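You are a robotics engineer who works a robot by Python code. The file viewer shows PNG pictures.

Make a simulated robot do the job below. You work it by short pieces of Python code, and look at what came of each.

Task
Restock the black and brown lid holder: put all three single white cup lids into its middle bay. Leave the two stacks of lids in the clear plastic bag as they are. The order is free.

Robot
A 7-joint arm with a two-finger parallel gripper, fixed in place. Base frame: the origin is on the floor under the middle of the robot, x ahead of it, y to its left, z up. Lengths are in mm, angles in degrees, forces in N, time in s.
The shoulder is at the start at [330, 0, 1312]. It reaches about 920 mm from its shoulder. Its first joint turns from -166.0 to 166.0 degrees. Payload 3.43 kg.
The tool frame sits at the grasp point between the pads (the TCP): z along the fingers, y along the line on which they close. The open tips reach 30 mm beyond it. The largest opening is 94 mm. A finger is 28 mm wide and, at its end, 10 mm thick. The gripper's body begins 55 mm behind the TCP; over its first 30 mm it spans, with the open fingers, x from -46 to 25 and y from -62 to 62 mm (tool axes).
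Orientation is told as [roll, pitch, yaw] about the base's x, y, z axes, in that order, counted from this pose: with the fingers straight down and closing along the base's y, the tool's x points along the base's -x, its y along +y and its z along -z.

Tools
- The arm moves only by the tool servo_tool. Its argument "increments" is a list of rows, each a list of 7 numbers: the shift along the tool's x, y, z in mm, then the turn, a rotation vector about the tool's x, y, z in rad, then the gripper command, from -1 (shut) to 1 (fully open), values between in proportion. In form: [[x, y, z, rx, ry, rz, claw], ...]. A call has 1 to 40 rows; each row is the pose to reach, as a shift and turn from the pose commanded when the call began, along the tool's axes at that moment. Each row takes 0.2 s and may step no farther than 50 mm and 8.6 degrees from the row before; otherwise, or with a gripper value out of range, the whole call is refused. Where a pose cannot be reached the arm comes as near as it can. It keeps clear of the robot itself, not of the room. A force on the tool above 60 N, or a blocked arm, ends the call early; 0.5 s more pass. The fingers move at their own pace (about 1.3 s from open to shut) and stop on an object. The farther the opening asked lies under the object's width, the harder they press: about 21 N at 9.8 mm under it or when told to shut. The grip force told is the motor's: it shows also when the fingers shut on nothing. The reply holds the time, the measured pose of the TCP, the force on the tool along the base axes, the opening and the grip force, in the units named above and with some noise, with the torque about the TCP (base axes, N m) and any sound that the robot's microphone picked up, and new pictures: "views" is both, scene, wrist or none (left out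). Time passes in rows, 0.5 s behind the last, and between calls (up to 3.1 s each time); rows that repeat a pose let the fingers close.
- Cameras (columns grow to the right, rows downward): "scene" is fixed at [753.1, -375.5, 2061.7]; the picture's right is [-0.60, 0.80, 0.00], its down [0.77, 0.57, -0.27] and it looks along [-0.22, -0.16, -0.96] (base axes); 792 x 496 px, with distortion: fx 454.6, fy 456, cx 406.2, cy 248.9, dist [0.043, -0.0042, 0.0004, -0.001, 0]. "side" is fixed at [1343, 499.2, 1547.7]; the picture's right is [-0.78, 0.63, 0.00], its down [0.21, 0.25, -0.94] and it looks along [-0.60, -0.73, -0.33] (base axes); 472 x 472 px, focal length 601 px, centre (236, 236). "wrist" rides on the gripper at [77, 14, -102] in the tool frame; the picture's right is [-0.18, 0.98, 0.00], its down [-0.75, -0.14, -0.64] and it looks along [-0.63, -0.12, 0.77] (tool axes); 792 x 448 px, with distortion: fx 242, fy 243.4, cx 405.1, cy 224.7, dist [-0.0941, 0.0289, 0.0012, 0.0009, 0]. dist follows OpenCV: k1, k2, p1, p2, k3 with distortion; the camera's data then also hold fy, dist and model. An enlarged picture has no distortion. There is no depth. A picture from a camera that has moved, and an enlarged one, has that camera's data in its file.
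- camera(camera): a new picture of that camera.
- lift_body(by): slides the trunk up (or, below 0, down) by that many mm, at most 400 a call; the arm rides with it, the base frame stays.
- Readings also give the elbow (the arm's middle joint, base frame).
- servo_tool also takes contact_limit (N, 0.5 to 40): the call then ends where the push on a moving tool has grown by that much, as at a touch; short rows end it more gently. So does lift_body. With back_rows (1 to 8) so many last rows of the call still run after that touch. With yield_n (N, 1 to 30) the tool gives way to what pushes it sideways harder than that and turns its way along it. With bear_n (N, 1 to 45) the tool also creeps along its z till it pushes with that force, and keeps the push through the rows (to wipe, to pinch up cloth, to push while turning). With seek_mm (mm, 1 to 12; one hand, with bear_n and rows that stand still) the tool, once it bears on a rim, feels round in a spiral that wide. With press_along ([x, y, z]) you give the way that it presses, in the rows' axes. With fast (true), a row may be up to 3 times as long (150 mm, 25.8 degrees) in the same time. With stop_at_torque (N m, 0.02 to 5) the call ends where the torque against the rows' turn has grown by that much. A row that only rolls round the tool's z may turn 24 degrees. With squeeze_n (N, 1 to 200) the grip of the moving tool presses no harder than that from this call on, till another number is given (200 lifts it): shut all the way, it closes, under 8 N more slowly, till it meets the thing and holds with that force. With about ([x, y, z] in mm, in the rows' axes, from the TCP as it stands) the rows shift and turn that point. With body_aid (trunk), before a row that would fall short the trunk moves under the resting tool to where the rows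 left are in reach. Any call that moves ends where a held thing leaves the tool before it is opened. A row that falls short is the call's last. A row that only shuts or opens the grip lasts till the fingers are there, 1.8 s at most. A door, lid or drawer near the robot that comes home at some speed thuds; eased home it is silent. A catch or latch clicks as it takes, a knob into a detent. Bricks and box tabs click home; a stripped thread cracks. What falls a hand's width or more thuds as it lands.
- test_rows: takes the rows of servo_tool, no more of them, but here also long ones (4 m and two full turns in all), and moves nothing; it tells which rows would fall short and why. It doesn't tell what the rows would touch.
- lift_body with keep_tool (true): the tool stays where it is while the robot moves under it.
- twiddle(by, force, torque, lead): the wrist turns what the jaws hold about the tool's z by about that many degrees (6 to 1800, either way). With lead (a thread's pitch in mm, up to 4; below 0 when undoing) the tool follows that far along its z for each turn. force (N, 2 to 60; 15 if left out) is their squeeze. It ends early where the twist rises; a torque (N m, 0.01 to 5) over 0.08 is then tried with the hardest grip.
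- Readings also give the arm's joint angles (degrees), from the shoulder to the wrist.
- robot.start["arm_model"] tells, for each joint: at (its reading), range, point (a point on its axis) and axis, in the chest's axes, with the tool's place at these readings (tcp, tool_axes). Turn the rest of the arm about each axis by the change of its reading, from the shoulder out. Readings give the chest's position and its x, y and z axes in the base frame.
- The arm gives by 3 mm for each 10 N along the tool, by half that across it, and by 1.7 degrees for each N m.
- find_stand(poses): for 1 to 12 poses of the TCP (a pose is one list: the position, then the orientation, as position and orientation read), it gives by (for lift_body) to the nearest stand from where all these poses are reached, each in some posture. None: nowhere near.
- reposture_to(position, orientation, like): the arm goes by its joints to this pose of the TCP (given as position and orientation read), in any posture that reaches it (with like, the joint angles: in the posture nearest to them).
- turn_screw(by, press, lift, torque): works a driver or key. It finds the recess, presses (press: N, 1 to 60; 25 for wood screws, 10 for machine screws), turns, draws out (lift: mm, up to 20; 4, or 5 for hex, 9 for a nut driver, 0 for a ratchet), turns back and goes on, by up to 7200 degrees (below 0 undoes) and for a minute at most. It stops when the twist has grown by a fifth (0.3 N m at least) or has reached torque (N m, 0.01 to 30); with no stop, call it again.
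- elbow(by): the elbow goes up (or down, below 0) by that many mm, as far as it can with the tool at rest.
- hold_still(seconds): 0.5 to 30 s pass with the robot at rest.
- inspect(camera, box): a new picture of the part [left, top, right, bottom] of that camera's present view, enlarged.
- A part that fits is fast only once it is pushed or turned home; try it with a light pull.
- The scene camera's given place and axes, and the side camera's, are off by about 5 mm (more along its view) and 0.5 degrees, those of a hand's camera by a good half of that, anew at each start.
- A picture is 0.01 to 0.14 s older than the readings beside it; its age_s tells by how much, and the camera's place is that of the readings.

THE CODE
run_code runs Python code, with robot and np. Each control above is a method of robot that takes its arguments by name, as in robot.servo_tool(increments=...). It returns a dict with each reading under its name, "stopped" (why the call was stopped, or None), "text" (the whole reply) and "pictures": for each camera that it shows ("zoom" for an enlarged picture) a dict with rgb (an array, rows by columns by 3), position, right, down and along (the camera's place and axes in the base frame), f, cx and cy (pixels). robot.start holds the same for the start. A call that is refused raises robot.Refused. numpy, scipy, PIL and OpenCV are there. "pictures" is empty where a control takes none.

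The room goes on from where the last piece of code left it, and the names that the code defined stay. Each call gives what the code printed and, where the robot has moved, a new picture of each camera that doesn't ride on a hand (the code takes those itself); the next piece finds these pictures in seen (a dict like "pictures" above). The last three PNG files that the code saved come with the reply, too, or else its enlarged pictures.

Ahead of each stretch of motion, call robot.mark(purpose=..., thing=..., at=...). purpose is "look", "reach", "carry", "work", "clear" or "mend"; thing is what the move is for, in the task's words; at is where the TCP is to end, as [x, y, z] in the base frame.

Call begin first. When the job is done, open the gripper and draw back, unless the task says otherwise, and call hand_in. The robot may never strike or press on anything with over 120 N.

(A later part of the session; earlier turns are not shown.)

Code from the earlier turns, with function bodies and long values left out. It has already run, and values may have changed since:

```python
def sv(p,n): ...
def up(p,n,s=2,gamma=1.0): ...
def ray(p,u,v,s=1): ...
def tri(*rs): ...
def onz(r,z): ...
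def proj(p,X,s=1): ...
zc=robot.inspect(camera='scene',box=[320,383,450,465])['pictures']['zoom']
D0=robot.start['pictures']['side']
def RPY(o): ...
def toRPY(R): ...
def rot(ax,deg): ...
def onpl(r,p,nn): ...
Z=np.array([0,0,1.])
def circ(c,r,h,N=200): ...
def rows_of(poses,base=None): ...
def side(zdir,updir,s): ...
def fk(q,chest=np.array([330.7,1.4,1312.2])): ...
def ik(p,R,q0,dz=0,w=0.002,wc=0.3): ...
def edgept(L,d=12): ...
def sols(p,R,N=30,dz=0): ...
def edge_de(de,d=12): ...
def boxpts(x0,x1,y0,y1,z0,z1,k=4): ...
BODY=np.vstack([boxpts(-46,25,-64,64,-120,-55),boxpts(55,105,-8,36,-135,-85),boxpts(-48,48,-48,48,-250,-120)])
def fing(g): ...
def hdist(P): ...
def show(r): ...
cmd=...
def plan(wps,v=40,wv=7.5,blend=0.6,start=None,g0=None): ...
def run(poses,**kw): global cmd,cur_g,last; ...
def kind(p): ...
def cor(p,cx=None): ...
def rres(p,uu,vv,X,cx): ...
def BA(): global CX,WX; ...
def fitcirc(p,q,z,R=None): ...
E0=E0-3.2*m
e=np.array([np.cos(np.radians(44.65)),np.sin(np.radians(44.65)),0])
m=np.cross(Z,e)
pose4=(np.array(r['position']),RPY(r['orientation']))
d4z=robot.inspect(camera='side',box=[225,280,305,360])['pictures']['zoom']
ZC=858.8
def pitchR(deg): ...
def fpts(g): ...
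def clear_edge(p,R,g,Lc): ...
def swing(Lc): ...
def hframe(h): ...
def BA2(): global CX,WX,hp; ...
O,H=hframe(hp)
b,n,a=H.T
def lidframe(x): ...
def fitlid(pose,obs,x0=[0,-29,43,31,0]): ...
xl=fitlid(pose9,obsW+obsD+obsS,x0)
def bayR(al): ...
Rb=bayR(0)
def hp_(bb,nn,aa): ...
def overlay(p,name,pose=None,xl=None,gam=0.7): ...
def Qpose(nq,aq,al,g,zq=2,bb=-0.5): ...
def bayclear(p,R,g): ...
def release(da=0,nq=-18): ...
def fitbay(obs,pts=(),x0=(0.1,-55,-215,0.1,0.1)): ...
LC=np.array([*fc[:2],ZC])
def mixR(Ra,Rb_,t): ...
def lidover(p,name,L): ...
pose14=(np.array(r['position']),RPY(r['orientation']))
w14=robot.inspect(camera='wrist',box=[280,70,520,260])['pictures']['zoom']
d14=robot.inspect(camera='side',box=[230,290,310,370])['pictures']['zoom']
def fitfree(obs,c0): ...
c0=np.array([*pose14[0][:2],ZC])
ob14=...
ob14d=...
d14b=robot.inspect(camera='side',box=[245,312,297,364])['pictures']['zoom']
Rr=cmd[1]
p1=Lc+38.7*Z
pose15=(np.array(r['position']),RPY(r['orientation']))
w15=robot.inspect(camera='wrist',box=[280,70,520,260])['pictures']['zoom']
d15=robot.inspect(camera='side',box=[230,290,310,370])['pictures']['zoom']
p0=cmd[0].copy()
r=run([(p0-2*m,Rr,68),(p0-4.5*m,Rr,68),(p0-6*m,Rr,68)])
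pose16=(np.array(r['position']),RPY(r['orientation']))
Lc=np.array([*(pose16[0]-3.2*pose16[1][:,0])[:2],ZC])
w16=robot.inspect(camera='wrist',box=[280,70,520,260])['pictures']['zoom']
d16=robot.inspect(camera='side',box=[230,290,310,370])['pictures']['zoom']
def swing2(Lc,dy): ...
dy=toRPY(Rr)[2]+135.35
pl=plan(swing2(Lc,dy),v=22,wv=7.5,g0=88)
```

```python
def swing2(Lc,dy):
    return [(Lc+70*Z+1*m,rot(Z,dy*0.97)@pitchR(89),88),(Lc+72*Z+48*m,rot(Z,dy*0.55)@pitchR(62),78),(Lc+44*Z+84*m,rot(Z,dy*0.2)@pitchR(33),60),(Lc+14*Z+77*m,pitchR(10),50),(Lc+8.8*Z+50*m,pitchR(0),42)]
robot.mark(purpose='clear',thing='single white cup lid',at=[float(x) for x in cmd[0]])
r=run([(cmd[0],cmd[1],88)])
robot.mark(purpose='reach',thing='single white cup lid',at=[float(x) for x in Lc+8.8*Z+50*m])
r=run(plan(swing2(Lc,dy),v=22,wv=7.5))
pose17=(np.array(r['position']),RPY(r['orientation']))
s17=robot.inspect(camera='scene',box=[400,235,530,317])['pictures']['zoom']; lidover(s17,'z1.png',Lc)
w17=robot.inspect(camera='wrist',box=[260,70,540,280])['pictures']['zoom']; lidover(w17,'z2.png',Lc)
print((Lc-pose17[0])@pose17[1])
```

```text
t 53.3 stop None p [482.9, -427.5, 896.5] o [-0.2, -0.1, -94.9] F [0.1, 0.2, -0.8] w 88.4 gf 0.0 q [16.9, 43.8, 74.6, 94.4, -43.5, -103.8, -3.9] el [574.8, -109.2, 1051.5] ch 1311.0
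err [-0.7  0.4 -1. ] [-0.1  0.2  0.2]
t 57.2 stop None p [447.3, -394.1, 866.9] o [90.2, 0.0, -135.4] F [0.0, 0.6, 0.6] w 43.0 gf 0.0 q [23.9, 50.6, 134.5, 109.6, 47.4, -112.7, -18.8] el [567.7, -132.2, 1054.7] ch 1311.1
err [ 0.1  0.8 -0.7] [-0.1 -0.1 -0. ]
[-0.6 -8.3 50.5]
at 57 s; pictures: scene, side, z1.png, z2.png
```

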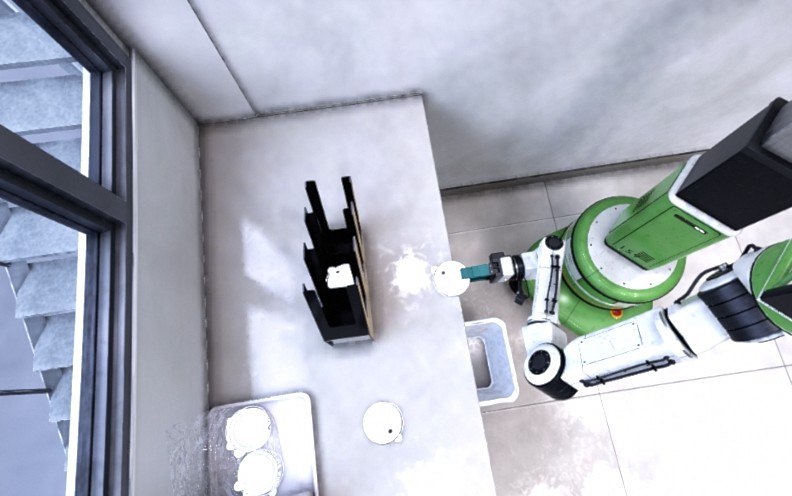

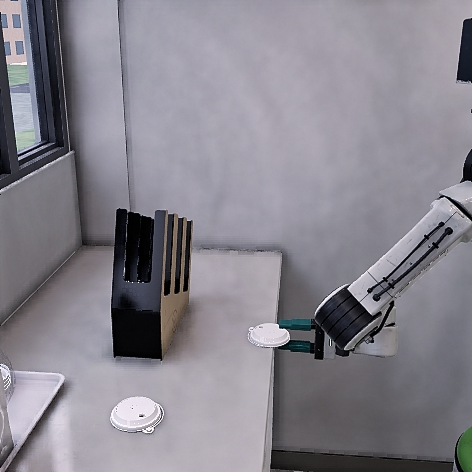

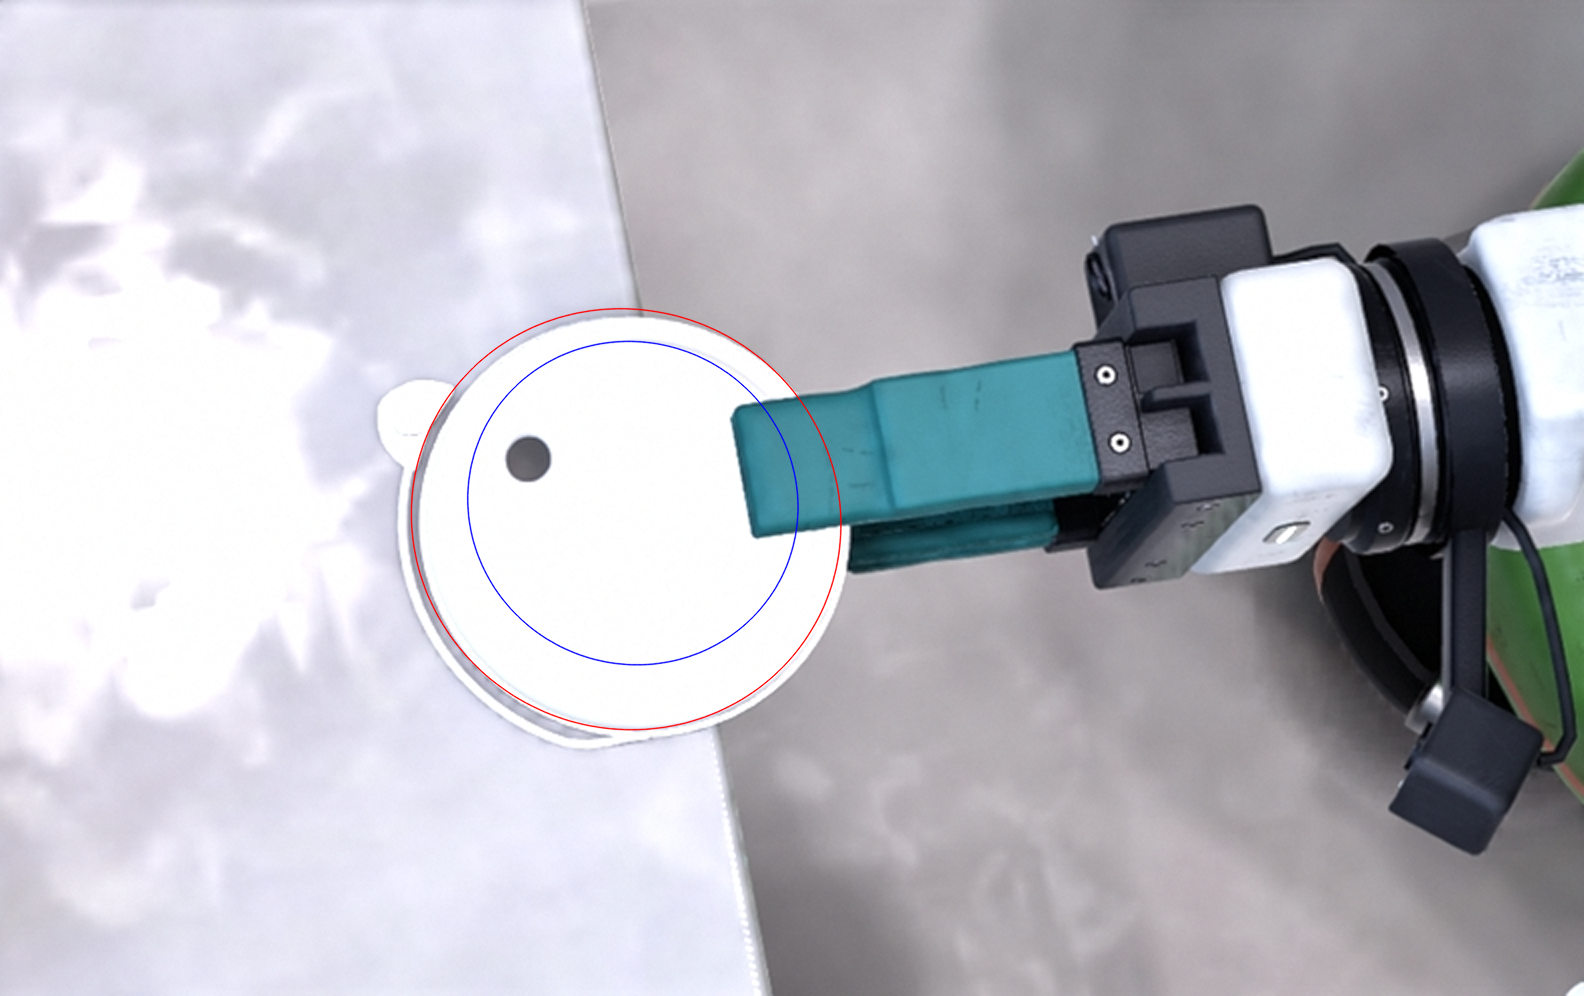

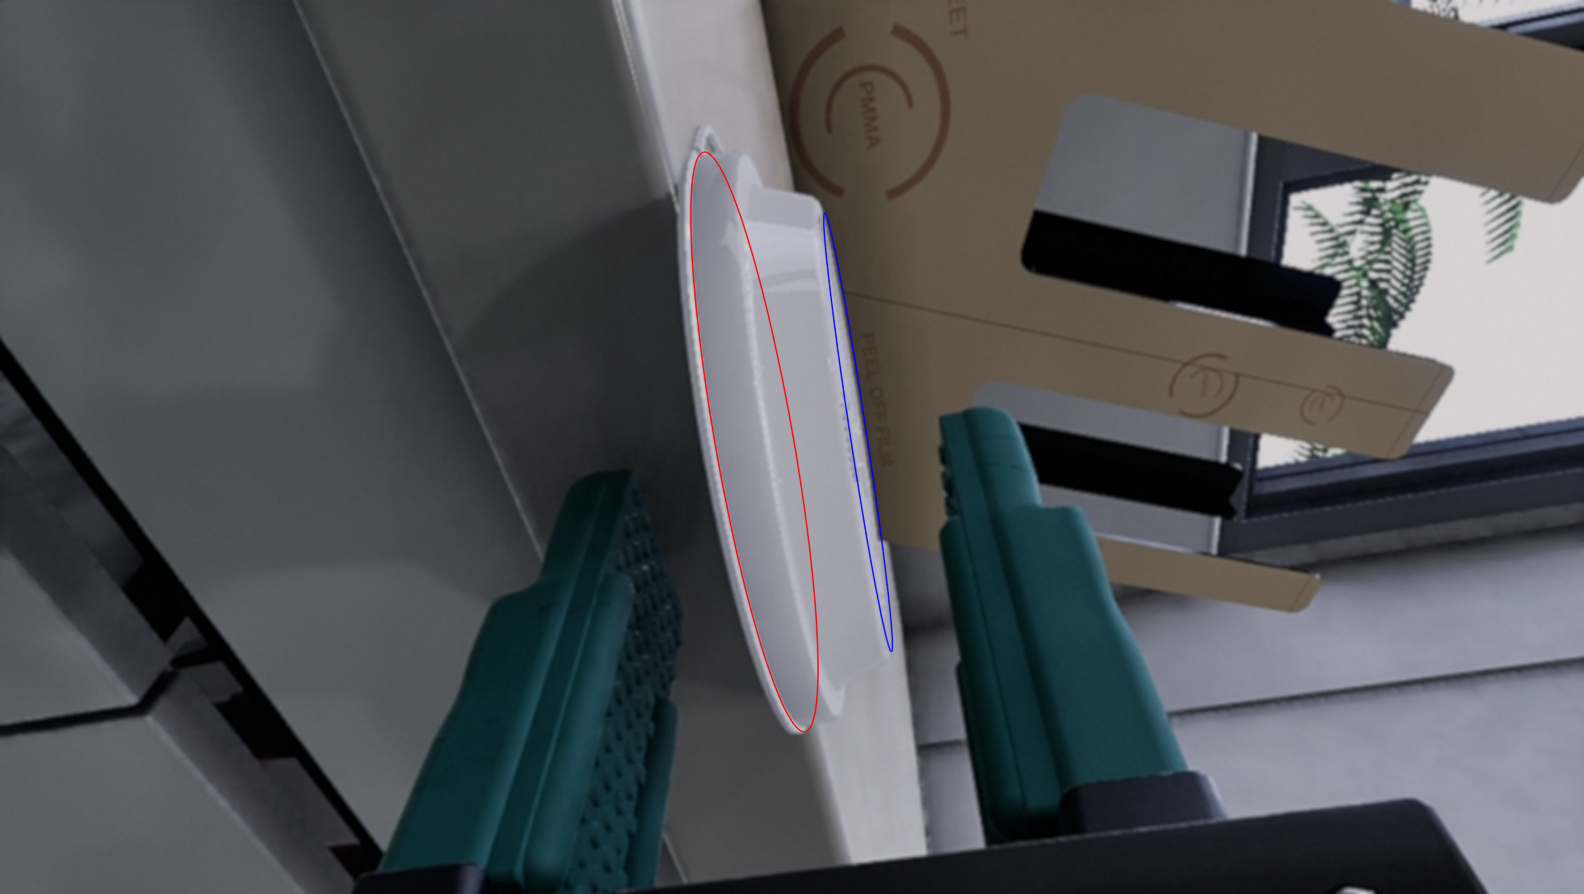

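```python
p0=cmd[0]-3*m+1.2*e;Rp=cmd[1]
pl=[(p0,Rp,28),(p0,Rp,4)]
r=run(pl,squeeze_n=8)
robot.mark(purpose='carry',thing='single white cup lid',at=[float(x) for x in hp_(0,-20,-141)])
if r['width']<20:
    r=run([(p0+2*Z,Rp,4),(p0+7*Z,Rp,4),(p0+14*Z-1*m,Rp,4),(p0+23*Z-3*m,Rp,4),(p0+32*Z-6*m,Rp,4),(p0+40*Z-10*m,Rp,4),(p0+45*Z-14*m,Rp,4)])
    if r['width']<11.5 and r['gripper_force']>3:
        p0=cmd[0].copy()
        pl=plan([(p0+25*Z-25*m,cmd[1],4),(hp_(0,125,78),Rb,4),(hp_(-1.5,-13,84),Rb,4)],v=32,wv=6,blend=0.9)
        r=run(pl)
pose18=(np.array(r['position']),RPY(r['orientation']));print((pose18[0]-O)@H)
w18=robot.inspect(camera='wrist',box=[290,105,430,245])['pictures']['zoom']; overlay(w18,'z2.png',pose18,xl,1)
c=proj(D0,pose18[0]+pose18[1]@xl[:3])[0]
d18=robot.inspect(camera='side',box=[int(c[0]-35),int(c[1]-40),int(c[0]+45),int(c[1]+40)])['pictures']['zoom']; overlay(d18,'z1.png',pose18,xl,1.3)
```

```text
t 59.1 stop None p [450.2, -395.5, 866.7] o [90.2, -0.1, -135.4] F [0.5, 0.9, 0.6] w 17.4 gf 8.1 q [22.1, 49.8, 134.2, 109.5, 48.8, -110.9, -17.9] el [567.2, -128.6, 1050.5] ch 1311.8
err [ 0.1  0.7 -0.9] [-0.2 -0.1 -0. ]
t 61.2 stop None p [459.7, -405.4, 914.0] o [90.1, -0.3, -135.3] F [-0.4, 1.2, 2.2] w 10.9 gf 9.4 q [10.0, 46.7, 130.4, 118.3, 55.3, -102.4, -5.5] el [572.4, -70.3, 1037.9] ch 1311.1
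err [-0.3  0.8  1.4] [-0.3  0.1  0.1]
t 65.4 stop None p [554.3, -690.3, 1195.2] o [90.2, 22.0, -136.5] F [0.3, 0.1, 1.0] w 10.3 gf 7.5 q [38.6, 67.6, 73.6, 92.3, 19.5, -78.3, 38.4] el [576.6, -243.2, 1180.0] ch 1312.3
err [ 0.5 -1.2 -0.6] [-0.2 -0.1 -0.1]
[ -2.2 -14.3  83.6]
at 65 s; pictures: scene, side, z2.png, z1.png
```

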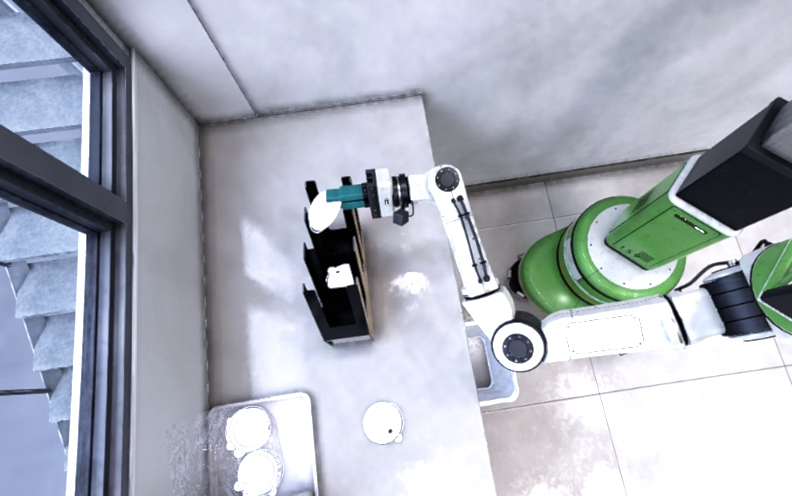

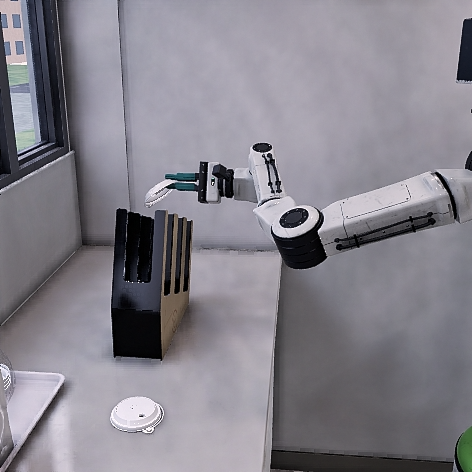

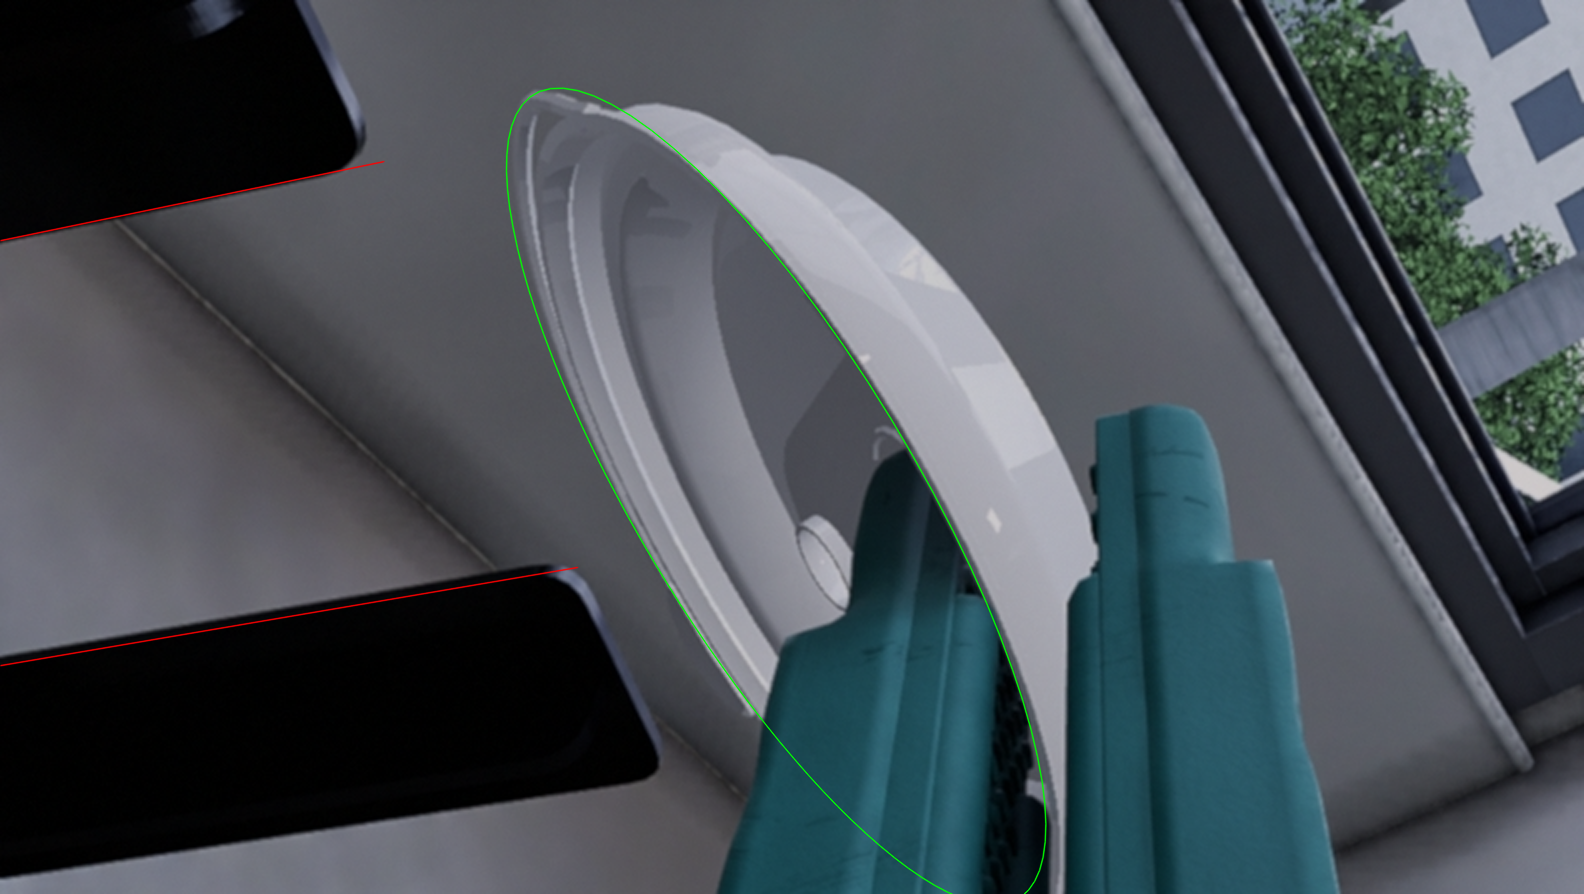

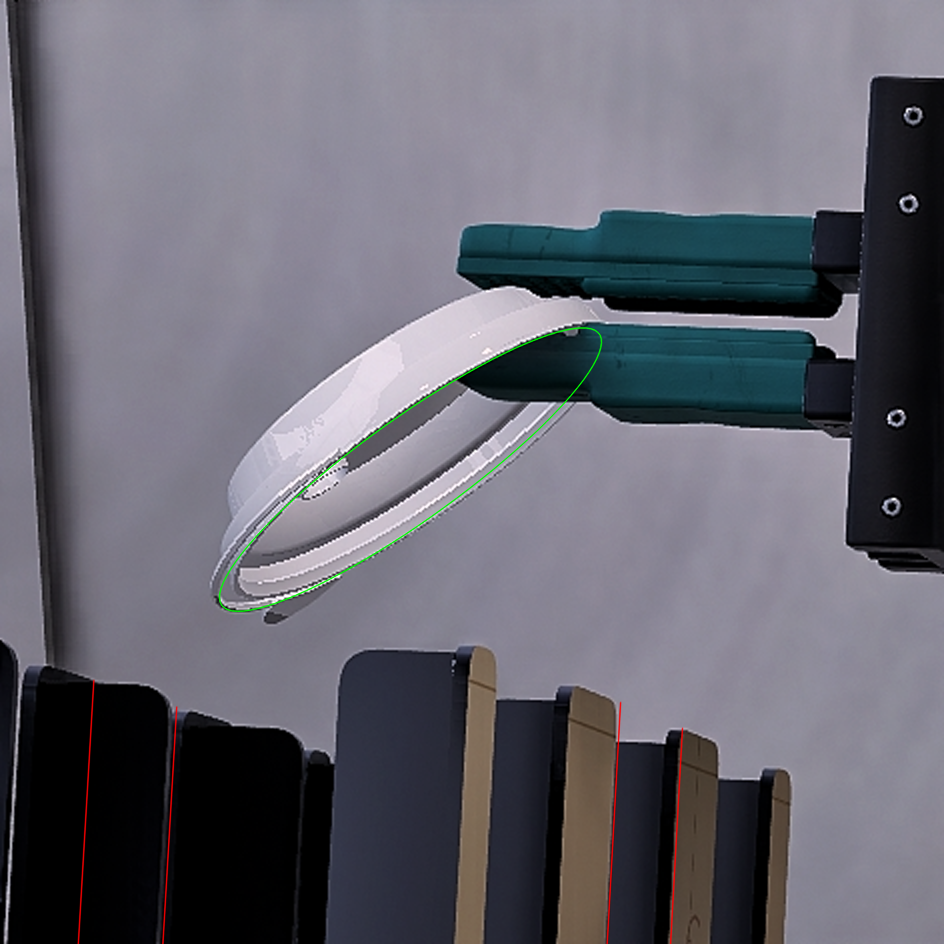

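```python
obsW=[(w18,47.2,[(600,112),(680,156),(770,248),(850,348),(920,462),(1000,620),(1050,790),(530,170),(550,310),(610,475),(700,640)])]
obsD=[(d18,47.2,[(570,326),(470,370),(380,427),(300,490),(234,575),(260,600),(380,555),(480,488),(570,408)])]
xl2=fitlid(pose18,obsW+obsD,[0.1,-34,36,38,0.1])
c,R=lidframe(xl2);far=c+R@np.array([0,0,47.4]);near=c-R@np.array([0,0,47.4]);print(far,near)
bb=-1.0-xl2[0];nn=-95+far[2];aa=-206-far[1];print(bb,nn,aa)
assert abs(bb)<3 and -26<nn<-15 and -148<aa<-136
r=run(plan([(hp_(bb,nn+3,66),Rb,4),(hp_(bb,nn+1,-88),Rb,4)],v=22,blend=0.7))
print((np.array(r['position'])-O)@H)
if not r['stopped'] and np.linalg.norm(r['wrist_force'])<2.5:
    r=run(plan([(hp_(bb,nn,aa),Rb,4)],v=5,blend=0),contact_limit=2.5)
pose19=(np.array(r['position']),RPY(r['orientation']));print((pose19[0]-O)@H,np.array(r['wrist_force'])@H)
s19=robot.inspect(camera='scene',box=[295,235,385,317])['pictures']['zoom']; overlay(s19,'z1.png',pose19,xl2)
w19=robot.inspect(camera='wrist',box=[220,100,480,310])['pictures']['zoom']; overlay(w19,'z2.png',pose19,xl2,0.7)
```

```text
lid [ -1.  -34.5  36.2  39.   -0.1] res [-0.  -0.  -0.2  0.  -0.1  0.1 -0.2  0.1 -0.1  0.3  0.3  0.1 -0.1  0.1  0.4 -0.2 -0.7  0.1 -0.1 -0.3]
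[ -1.  -64.4  73. ] [-1.  -4.7 -0.6]
0.032616961111192166 -21.963241596441065 -141.62232302348963
t 67.7 stop None p [608.0, -652.2, 1037.1] o [90.2, 22.0, -136.5] F [0.3, -0.4, -0.2] w 10.3 gf 7.8 q [30.1, 55.4, 84.0, 87.2, 33.8, -67.8, 25.7] el [578.7, -187.2, 1103.4] ch 1310.4
err [ 0.8 -2.9  0.1] [-0.2 -0.1 -0.1]
[ -1.3 -23.6 -87.4]
t 70.4 stop None p [622.7, -637.5, 987.7] o [90.3, 22.0, -136.3] F [1.4, 0.5, 1.2] w 10.3 gf 8.0 q [28.6, 52.4, 87.4, 82.9, 39.0, -64.9, 19.5] el [569.2, -176.7, 1088.6] ch 1311.5
err [ 0.2 -1.4  0.4] [-0.3 -0.1  0.1]
[  -0.6  -23.1 -141. ] [ 1.7 -0.6  0.6]
at 70 s; pictures: scene, side, z1.png, z2.png
```

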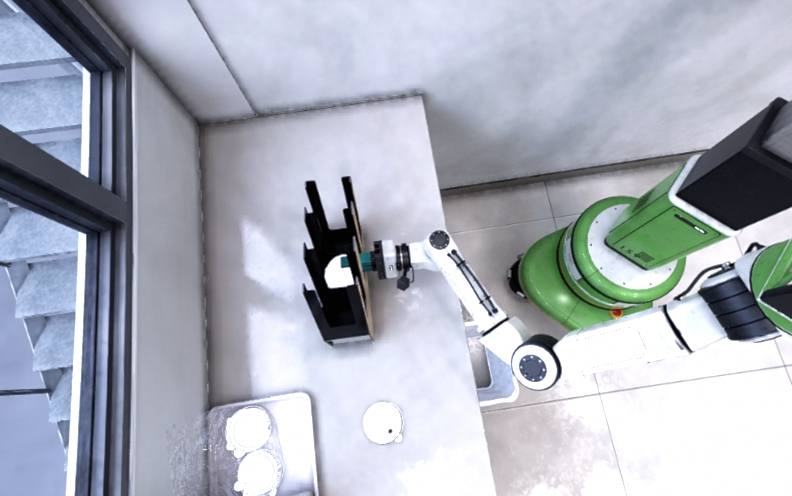

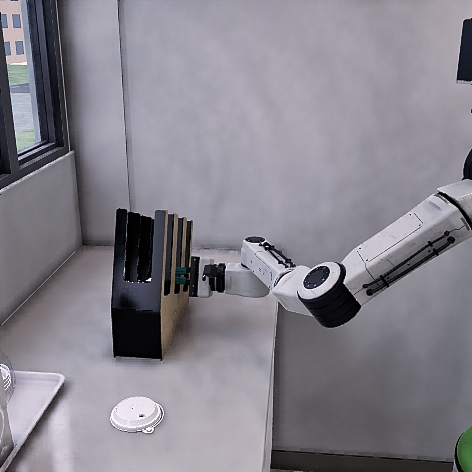

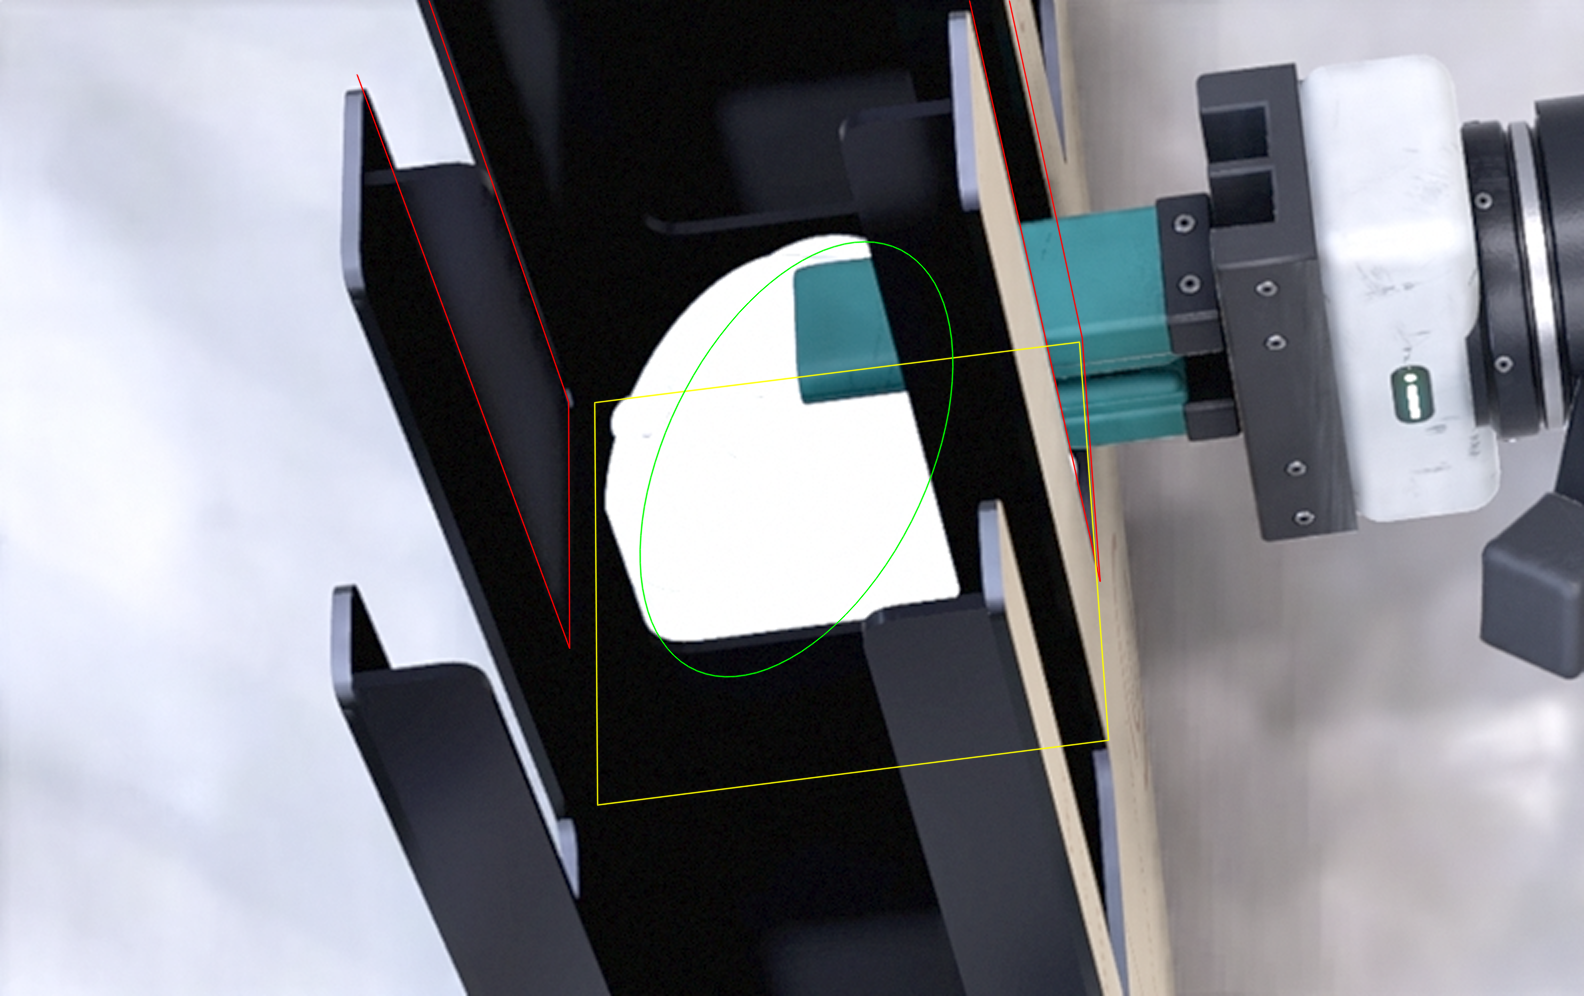

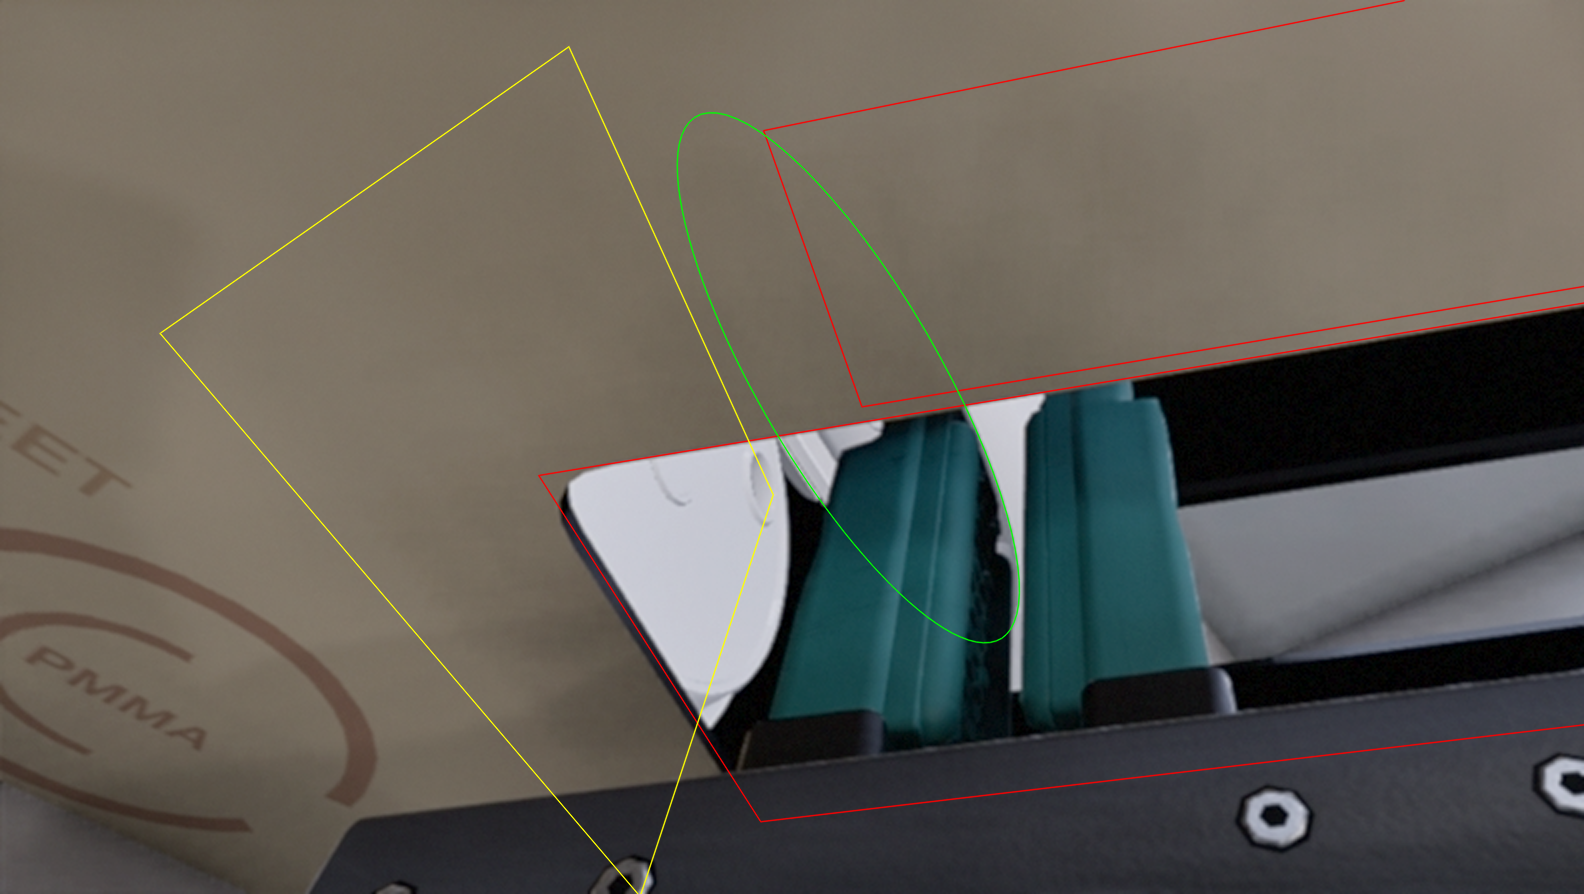

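```python
rl=release(0,-16)
pl=[(cmd[0],cmd[1],26)]+plan(rl,v=9,wv=5,blend=0.5,g0=26)
cl=np.array([bayclear(*q) for q in pl]);print(cl.min(0))
assert cl[:,0].min()>3.5 and cl[:,1].min()>8 and cl[:,2].min()>21
robot.mark(purpose='clear',thing='single white cup lid',at=[float(x) for x in rl[-1][0]])
r=run(pl)
pose20=(np.array(r['position']),RPY(r['orientation']))
s20=robot.inspect(camera='scene',box=[295,235,385,317])['pictures']['zoom']; overlay(s20,'z1.png',gam=1.0)
w20=robot.inspect(camera='wrist',box=[335,125,435,225])['pictures']['zoom']; up(w20,'z2.png',2,1.1)
```

```text
[   5.1   12.6   25.3  -52.  -180.4    0. ]
t 73.8 stop None p [587.5, -607.7, 1000.9] o [52.9, 22.1, -136.8] F [-1.3, 0.0, 0.2] w 26.5 gf 0.0 q [34.6, 56.8, 72.5, 86.0, 0.2, -89.2, 42.4] el [568.9, -211.5, 1116.4] ch 1311.5
err [ 1.2 -0.7 -0.2] [ 0.1  0.1 -0.3]
at 74 s; pictures: scene, side, z1.png, z2.png
```

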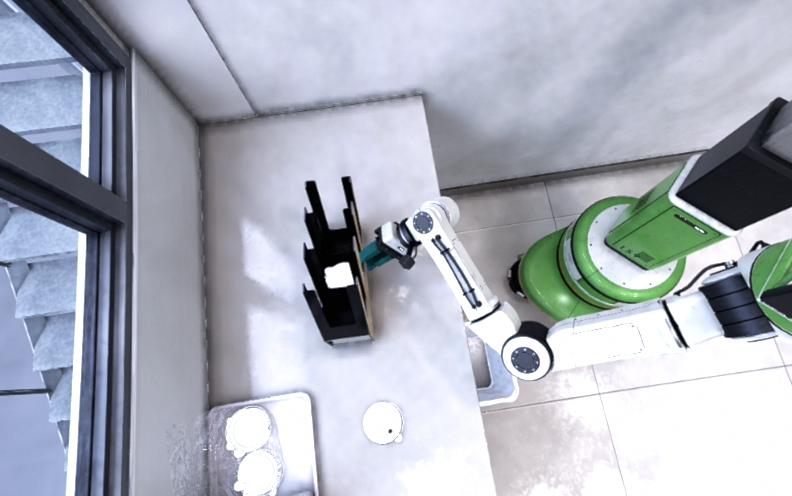

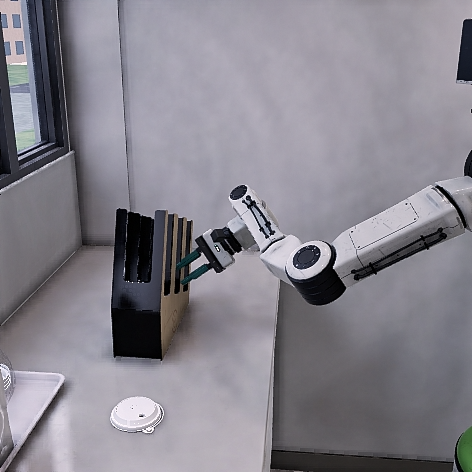

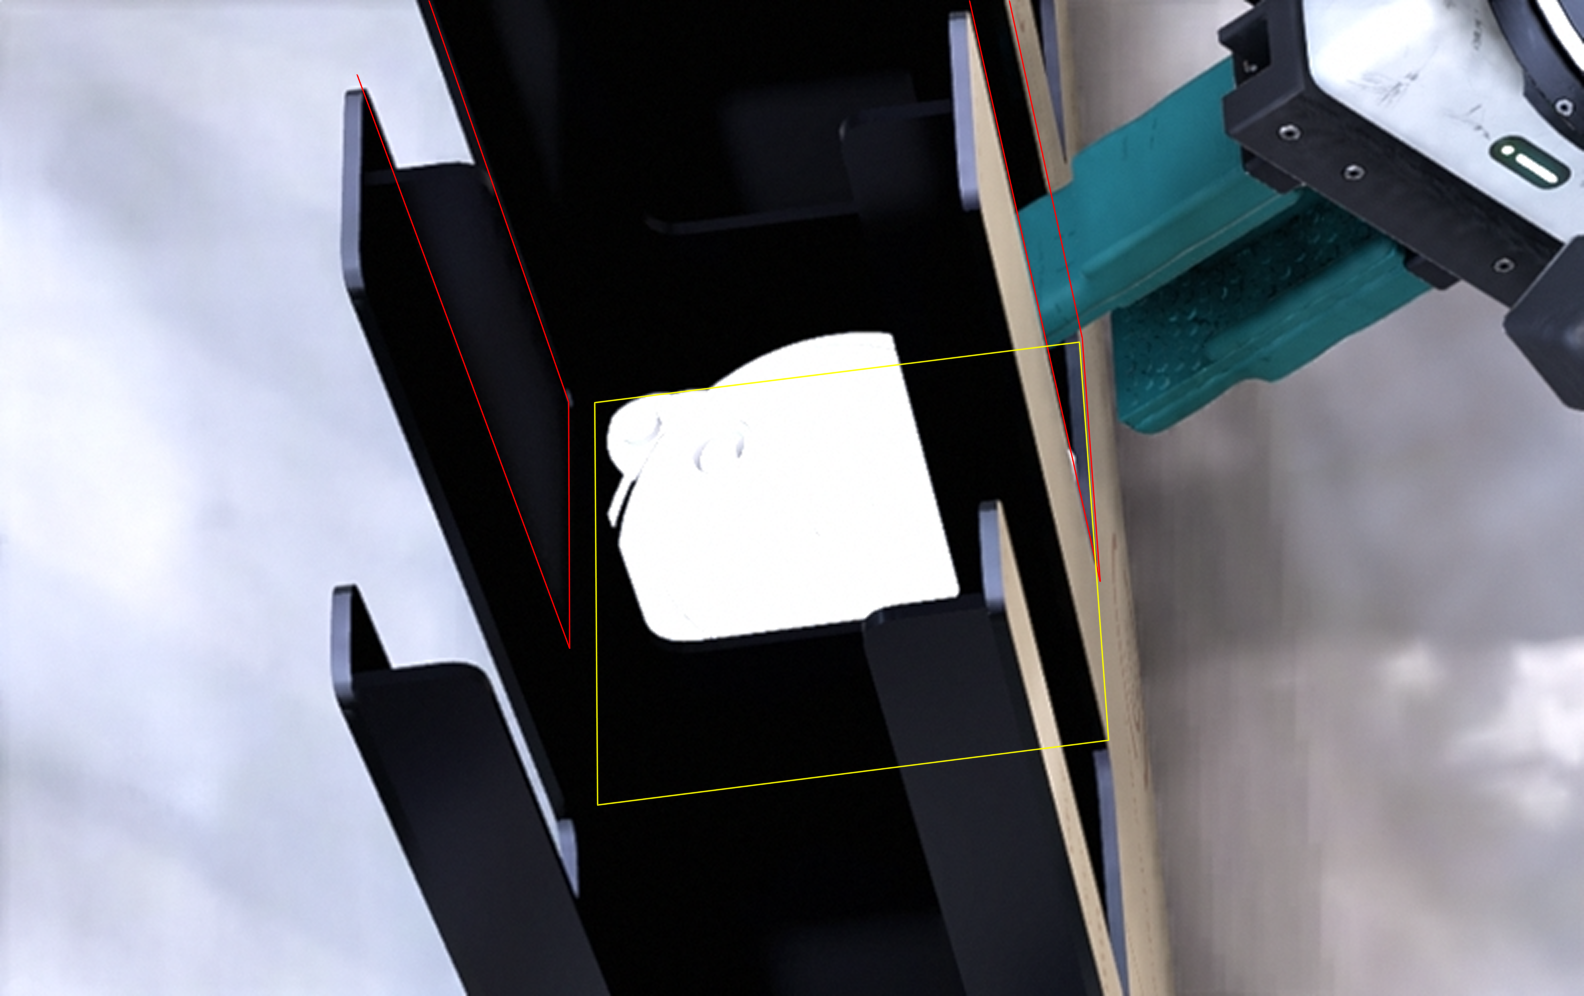

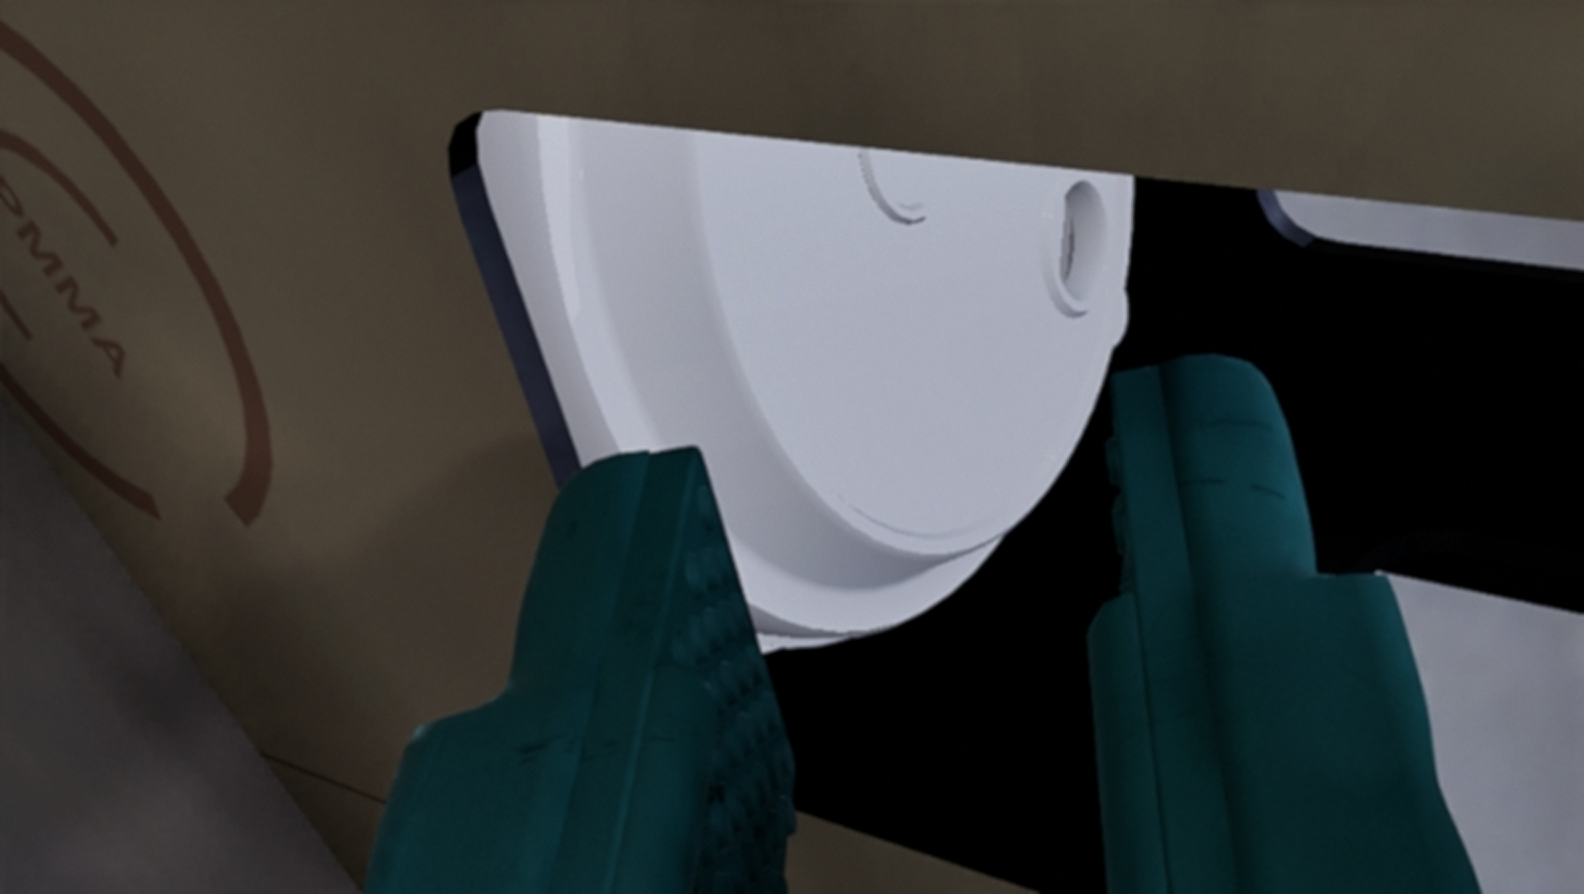

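```python
X,er=tri(ray(cor(s20),720,448,2),ray(cor(w20),1081,243,2));print('hole',(X-O)@H,er)
x2=fitbay([(w20,37.1,16.7,[(697,140),(705,260),(735,390),(790,480),(860,535),(930,554),(1000,535),(1070,460),(1112,350),(1135,190)]),(s20,37.1,16.7,[(890,346)]),(w20,45.5,7.5,[(540,125),(548,260),(585,390),(790,632),(880,630),(960,588)])],[(X,26.5,17)],x0=(-3,-55,-206,1,0.1))
print(LC,np.degrees(np.arctan2(*(onz(ray(cor(zc),985,705,2),ZC+.5)-LC)[[1,0]])))
for yg in (40,30,20,10,-10,-50,100,110):
    print(yg,ik(LC+38*Z,RPY([0,0,yg]),np.array([16,69,76,25,-68,-77,-76 if yg<90 else 150]))[:2],hdist(BODY@RPY([0,0,yg]).T+LC+38*Z))
```

```text
hole [ -17.8  -76.9 -191.7] [0.1 0.1]
[  -2.2  -54.8 -207.1    6.5    4.1] res [-0.5 -0.1  0.5  0.2 -0.5 -0.5 -0.   0.3 -0.1  0.1  0.3 -0.2  0.3  0.1  0.4 -0.1  0.1 -0.2 -0.3]
[ 881.1 -360.7  858.8] 84.17940567140407
40 (array([ 17.3,  68.9,  72. ,  22.6, -65.5, -77.2, -79.2]), np.float64(0.0005086003469261243)) 92.84432307877228
30 (array([ 17.2,  69. ,  72.2,  22.6, -65.7, -77.2, -69.3]), np.float64(0.0005345642625130735)) 95.17381129149604
20 (array([ 17.2,  69. ,  72.4,  22.5, -65.9, -77.1, -59.3]), np.float64(0.0005589069357938821)) 103.3797605479945
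10 (array([ 17.2,  69. ,  72.6,  22.5, -66.1, -77.1, -49.3]), np.float64(0.0005826354627015319)) 116.02721069931066
-10 (array([ 17.2,  69.1,  73. ,  22.5, -66.5, -77. , -29.3]), np.float64(0.0006301050072741093)) 117.66471389412038
-50 (array([ 17.2,  69.2,  73.7,  22.5, -67.1, -76.9,  10.7]), np.float64(0.0007283105929559801)) 117.30887230963032
100 (array([  8.2,  89.6, 127.2,  65.4, -90. , -50.8, 172. ]), np.float64(110.893631117102)) 108.8595570951581
110 (array([  7. ,  85. , 119.2,  59. , -90. , -57.9, 172. ]), np.float64(87.12512008840493)) 115.50382353241201
at 74 s; pictures: none, as the robot has not moved
```

```python
WR=np.array([[100*np.cos(t),100*np.sin(t),z] for t in np.linspace(0,2*np.pi,24) for z in (-245,-205,-165)])
RgC=RPY([0,0,38])
p0,R0c=cmd
Rm=RPY([8,0,-70])
wps=[(p0+45*n+12*a,mixR(R0c,Rm,0.1),30),(np.array([640,-440,995.]),Rm,70),(np.array([790,-350,965.]),RPY([0,0,0]),88),(LC+70*Z,RgC,88)]
pl=plan(wps,v=30,wv=8.0,blend=0.8)
cl=[hdist(BODY@R.T+p) for p,R,g in pl];cw=[hdist(WR@R.T+p) for p,R,g in pl];print(np.array(cl));print(np.array(cw));print(np.array([hdist(fpts(g)@R.T+p) for p,R,g in pl]))
tx=robot.test_rows(increments=rows_of(pl))['text'];print(tx,len(pl))
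assert min(cl)>20 and min(cw)>35 and 'every' in tx
robot.mark(purpose='reach',thing='single white cup lid',at=[float(x) for x in LC+38.3*Z])
r=run(pl,squeeze_n=6)
pose21=(np.array(r['position']),RPY(r['orientation']))
w21=robot.inspect(camera='wrist',box=[280,50,520,240])['pictures']['zoom']; lidover(w21,'z2.png',LC)
```

```text
[ 33.3  45.1  53.3  51.9  46.9  42.3  38.5  35.8  34.4  34.2  35.4  41.2  56.6  58.8  56.6  48.2  37.   42.6  62.4  78.   88.   96.5 105.8 118.6
 107.5 101.7 102.9 104.9]
[112.4 124.1 129.8 122.8 110.6  96.9  82.3  68.   53.9  39.8  29.3  21.7  18.   17.9  21.1  27.5  36.8  48.3  62.4  78.5  92.8 105.4 113.8 120.7
 125.7 132.  138.3 140.5]
[  0.    8.   22.7  29.   31.9  34.8  38.3  42.5  47.4  53.   59.3  66.2  72.9  80.6  87.5  78.6  67.8  59.4  57.5  64.   74.2  80.4  88.2 100.
 113.6 127.8 139.3 144.3]
every row is in reach 28
Traceback (most recent call last):
  File "code42", line 10, in <module>
    assert min(cl)>20 and min(cw)>35 and 'every' in tx
           ^^^^^^^^^^^^^^^^^^^^^^^^^^^^^^^^^^^^^^^^^^^
AssertionError
at 74 s; pictures: scene, side
```

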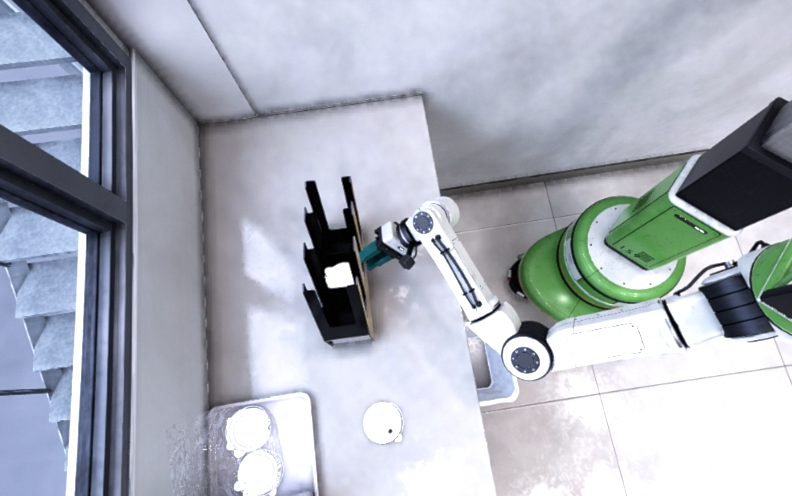

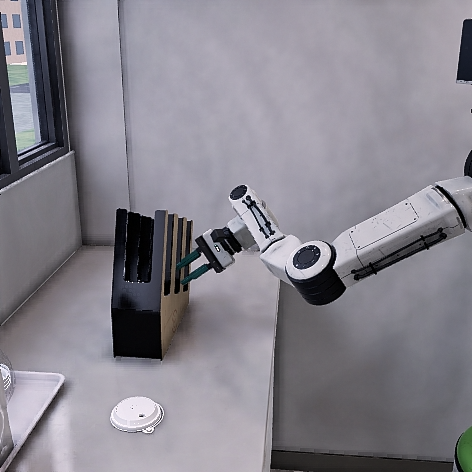

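```python
wps=[(p0+45*n+12*a,mixR(R0c,Rm,0.1),30),(np.array([625,-405,995.]),Rm,70),(np.array([780,-325,965.]),RPY([0,0,0]),88),(LC+70*Z,RgC,88)]
pl=plan(wps,v=30,wv=8.2,blend=0.8)
cl=[hdist(BODY@R.T+p) for p,R,g in pl];cw=[hdist(WR@R.T+p) for p,R,g in pl];print(min(cl),min(cw))
tx=robot.test_rows(increments=rows_of(pl))['text'];print(tx,len(pl))
assert min(cl)>20 and min(cw)>35 and 'every' in tx
robot.mark(purpose='reach',thing='single white cup lid',at=[float(x) for x in LC+38.3*Z])
r=run(pl,squeeze_n=6)
pose21=(np.array(r['position']),RPY(r['orientation']))
w21=robot.inspect(camera='wrist',box=[280,50,520,240])['pictures']['zoom']; lidover(w21,'z2.png',LC)
d21=robot.inspect(camera='side',box=[92,355,182,445])['pictures']['zoom']; lidover(d21,'z1.png',LC)
```

```text
33.53562302852505 55.67831677305223
every row is in reach 27
t 79.8 stop None p [880.7, -358.5, 927.9] o [0.1, 0.0, 38.0] F [-0.3, -0.3, -0.3] w 86.9 gf 0.0 q [15.1, 65.2, 52.5, 32.6, -46.2, -86.8, -78.4] el [658.8, -117.5, 1179.8] ch 1311.8
err [-0.4  2.2 -0.9] [0.1 0.1 0. ]
at 80 s; pictures: scene, side, z2.png, z1.png
```

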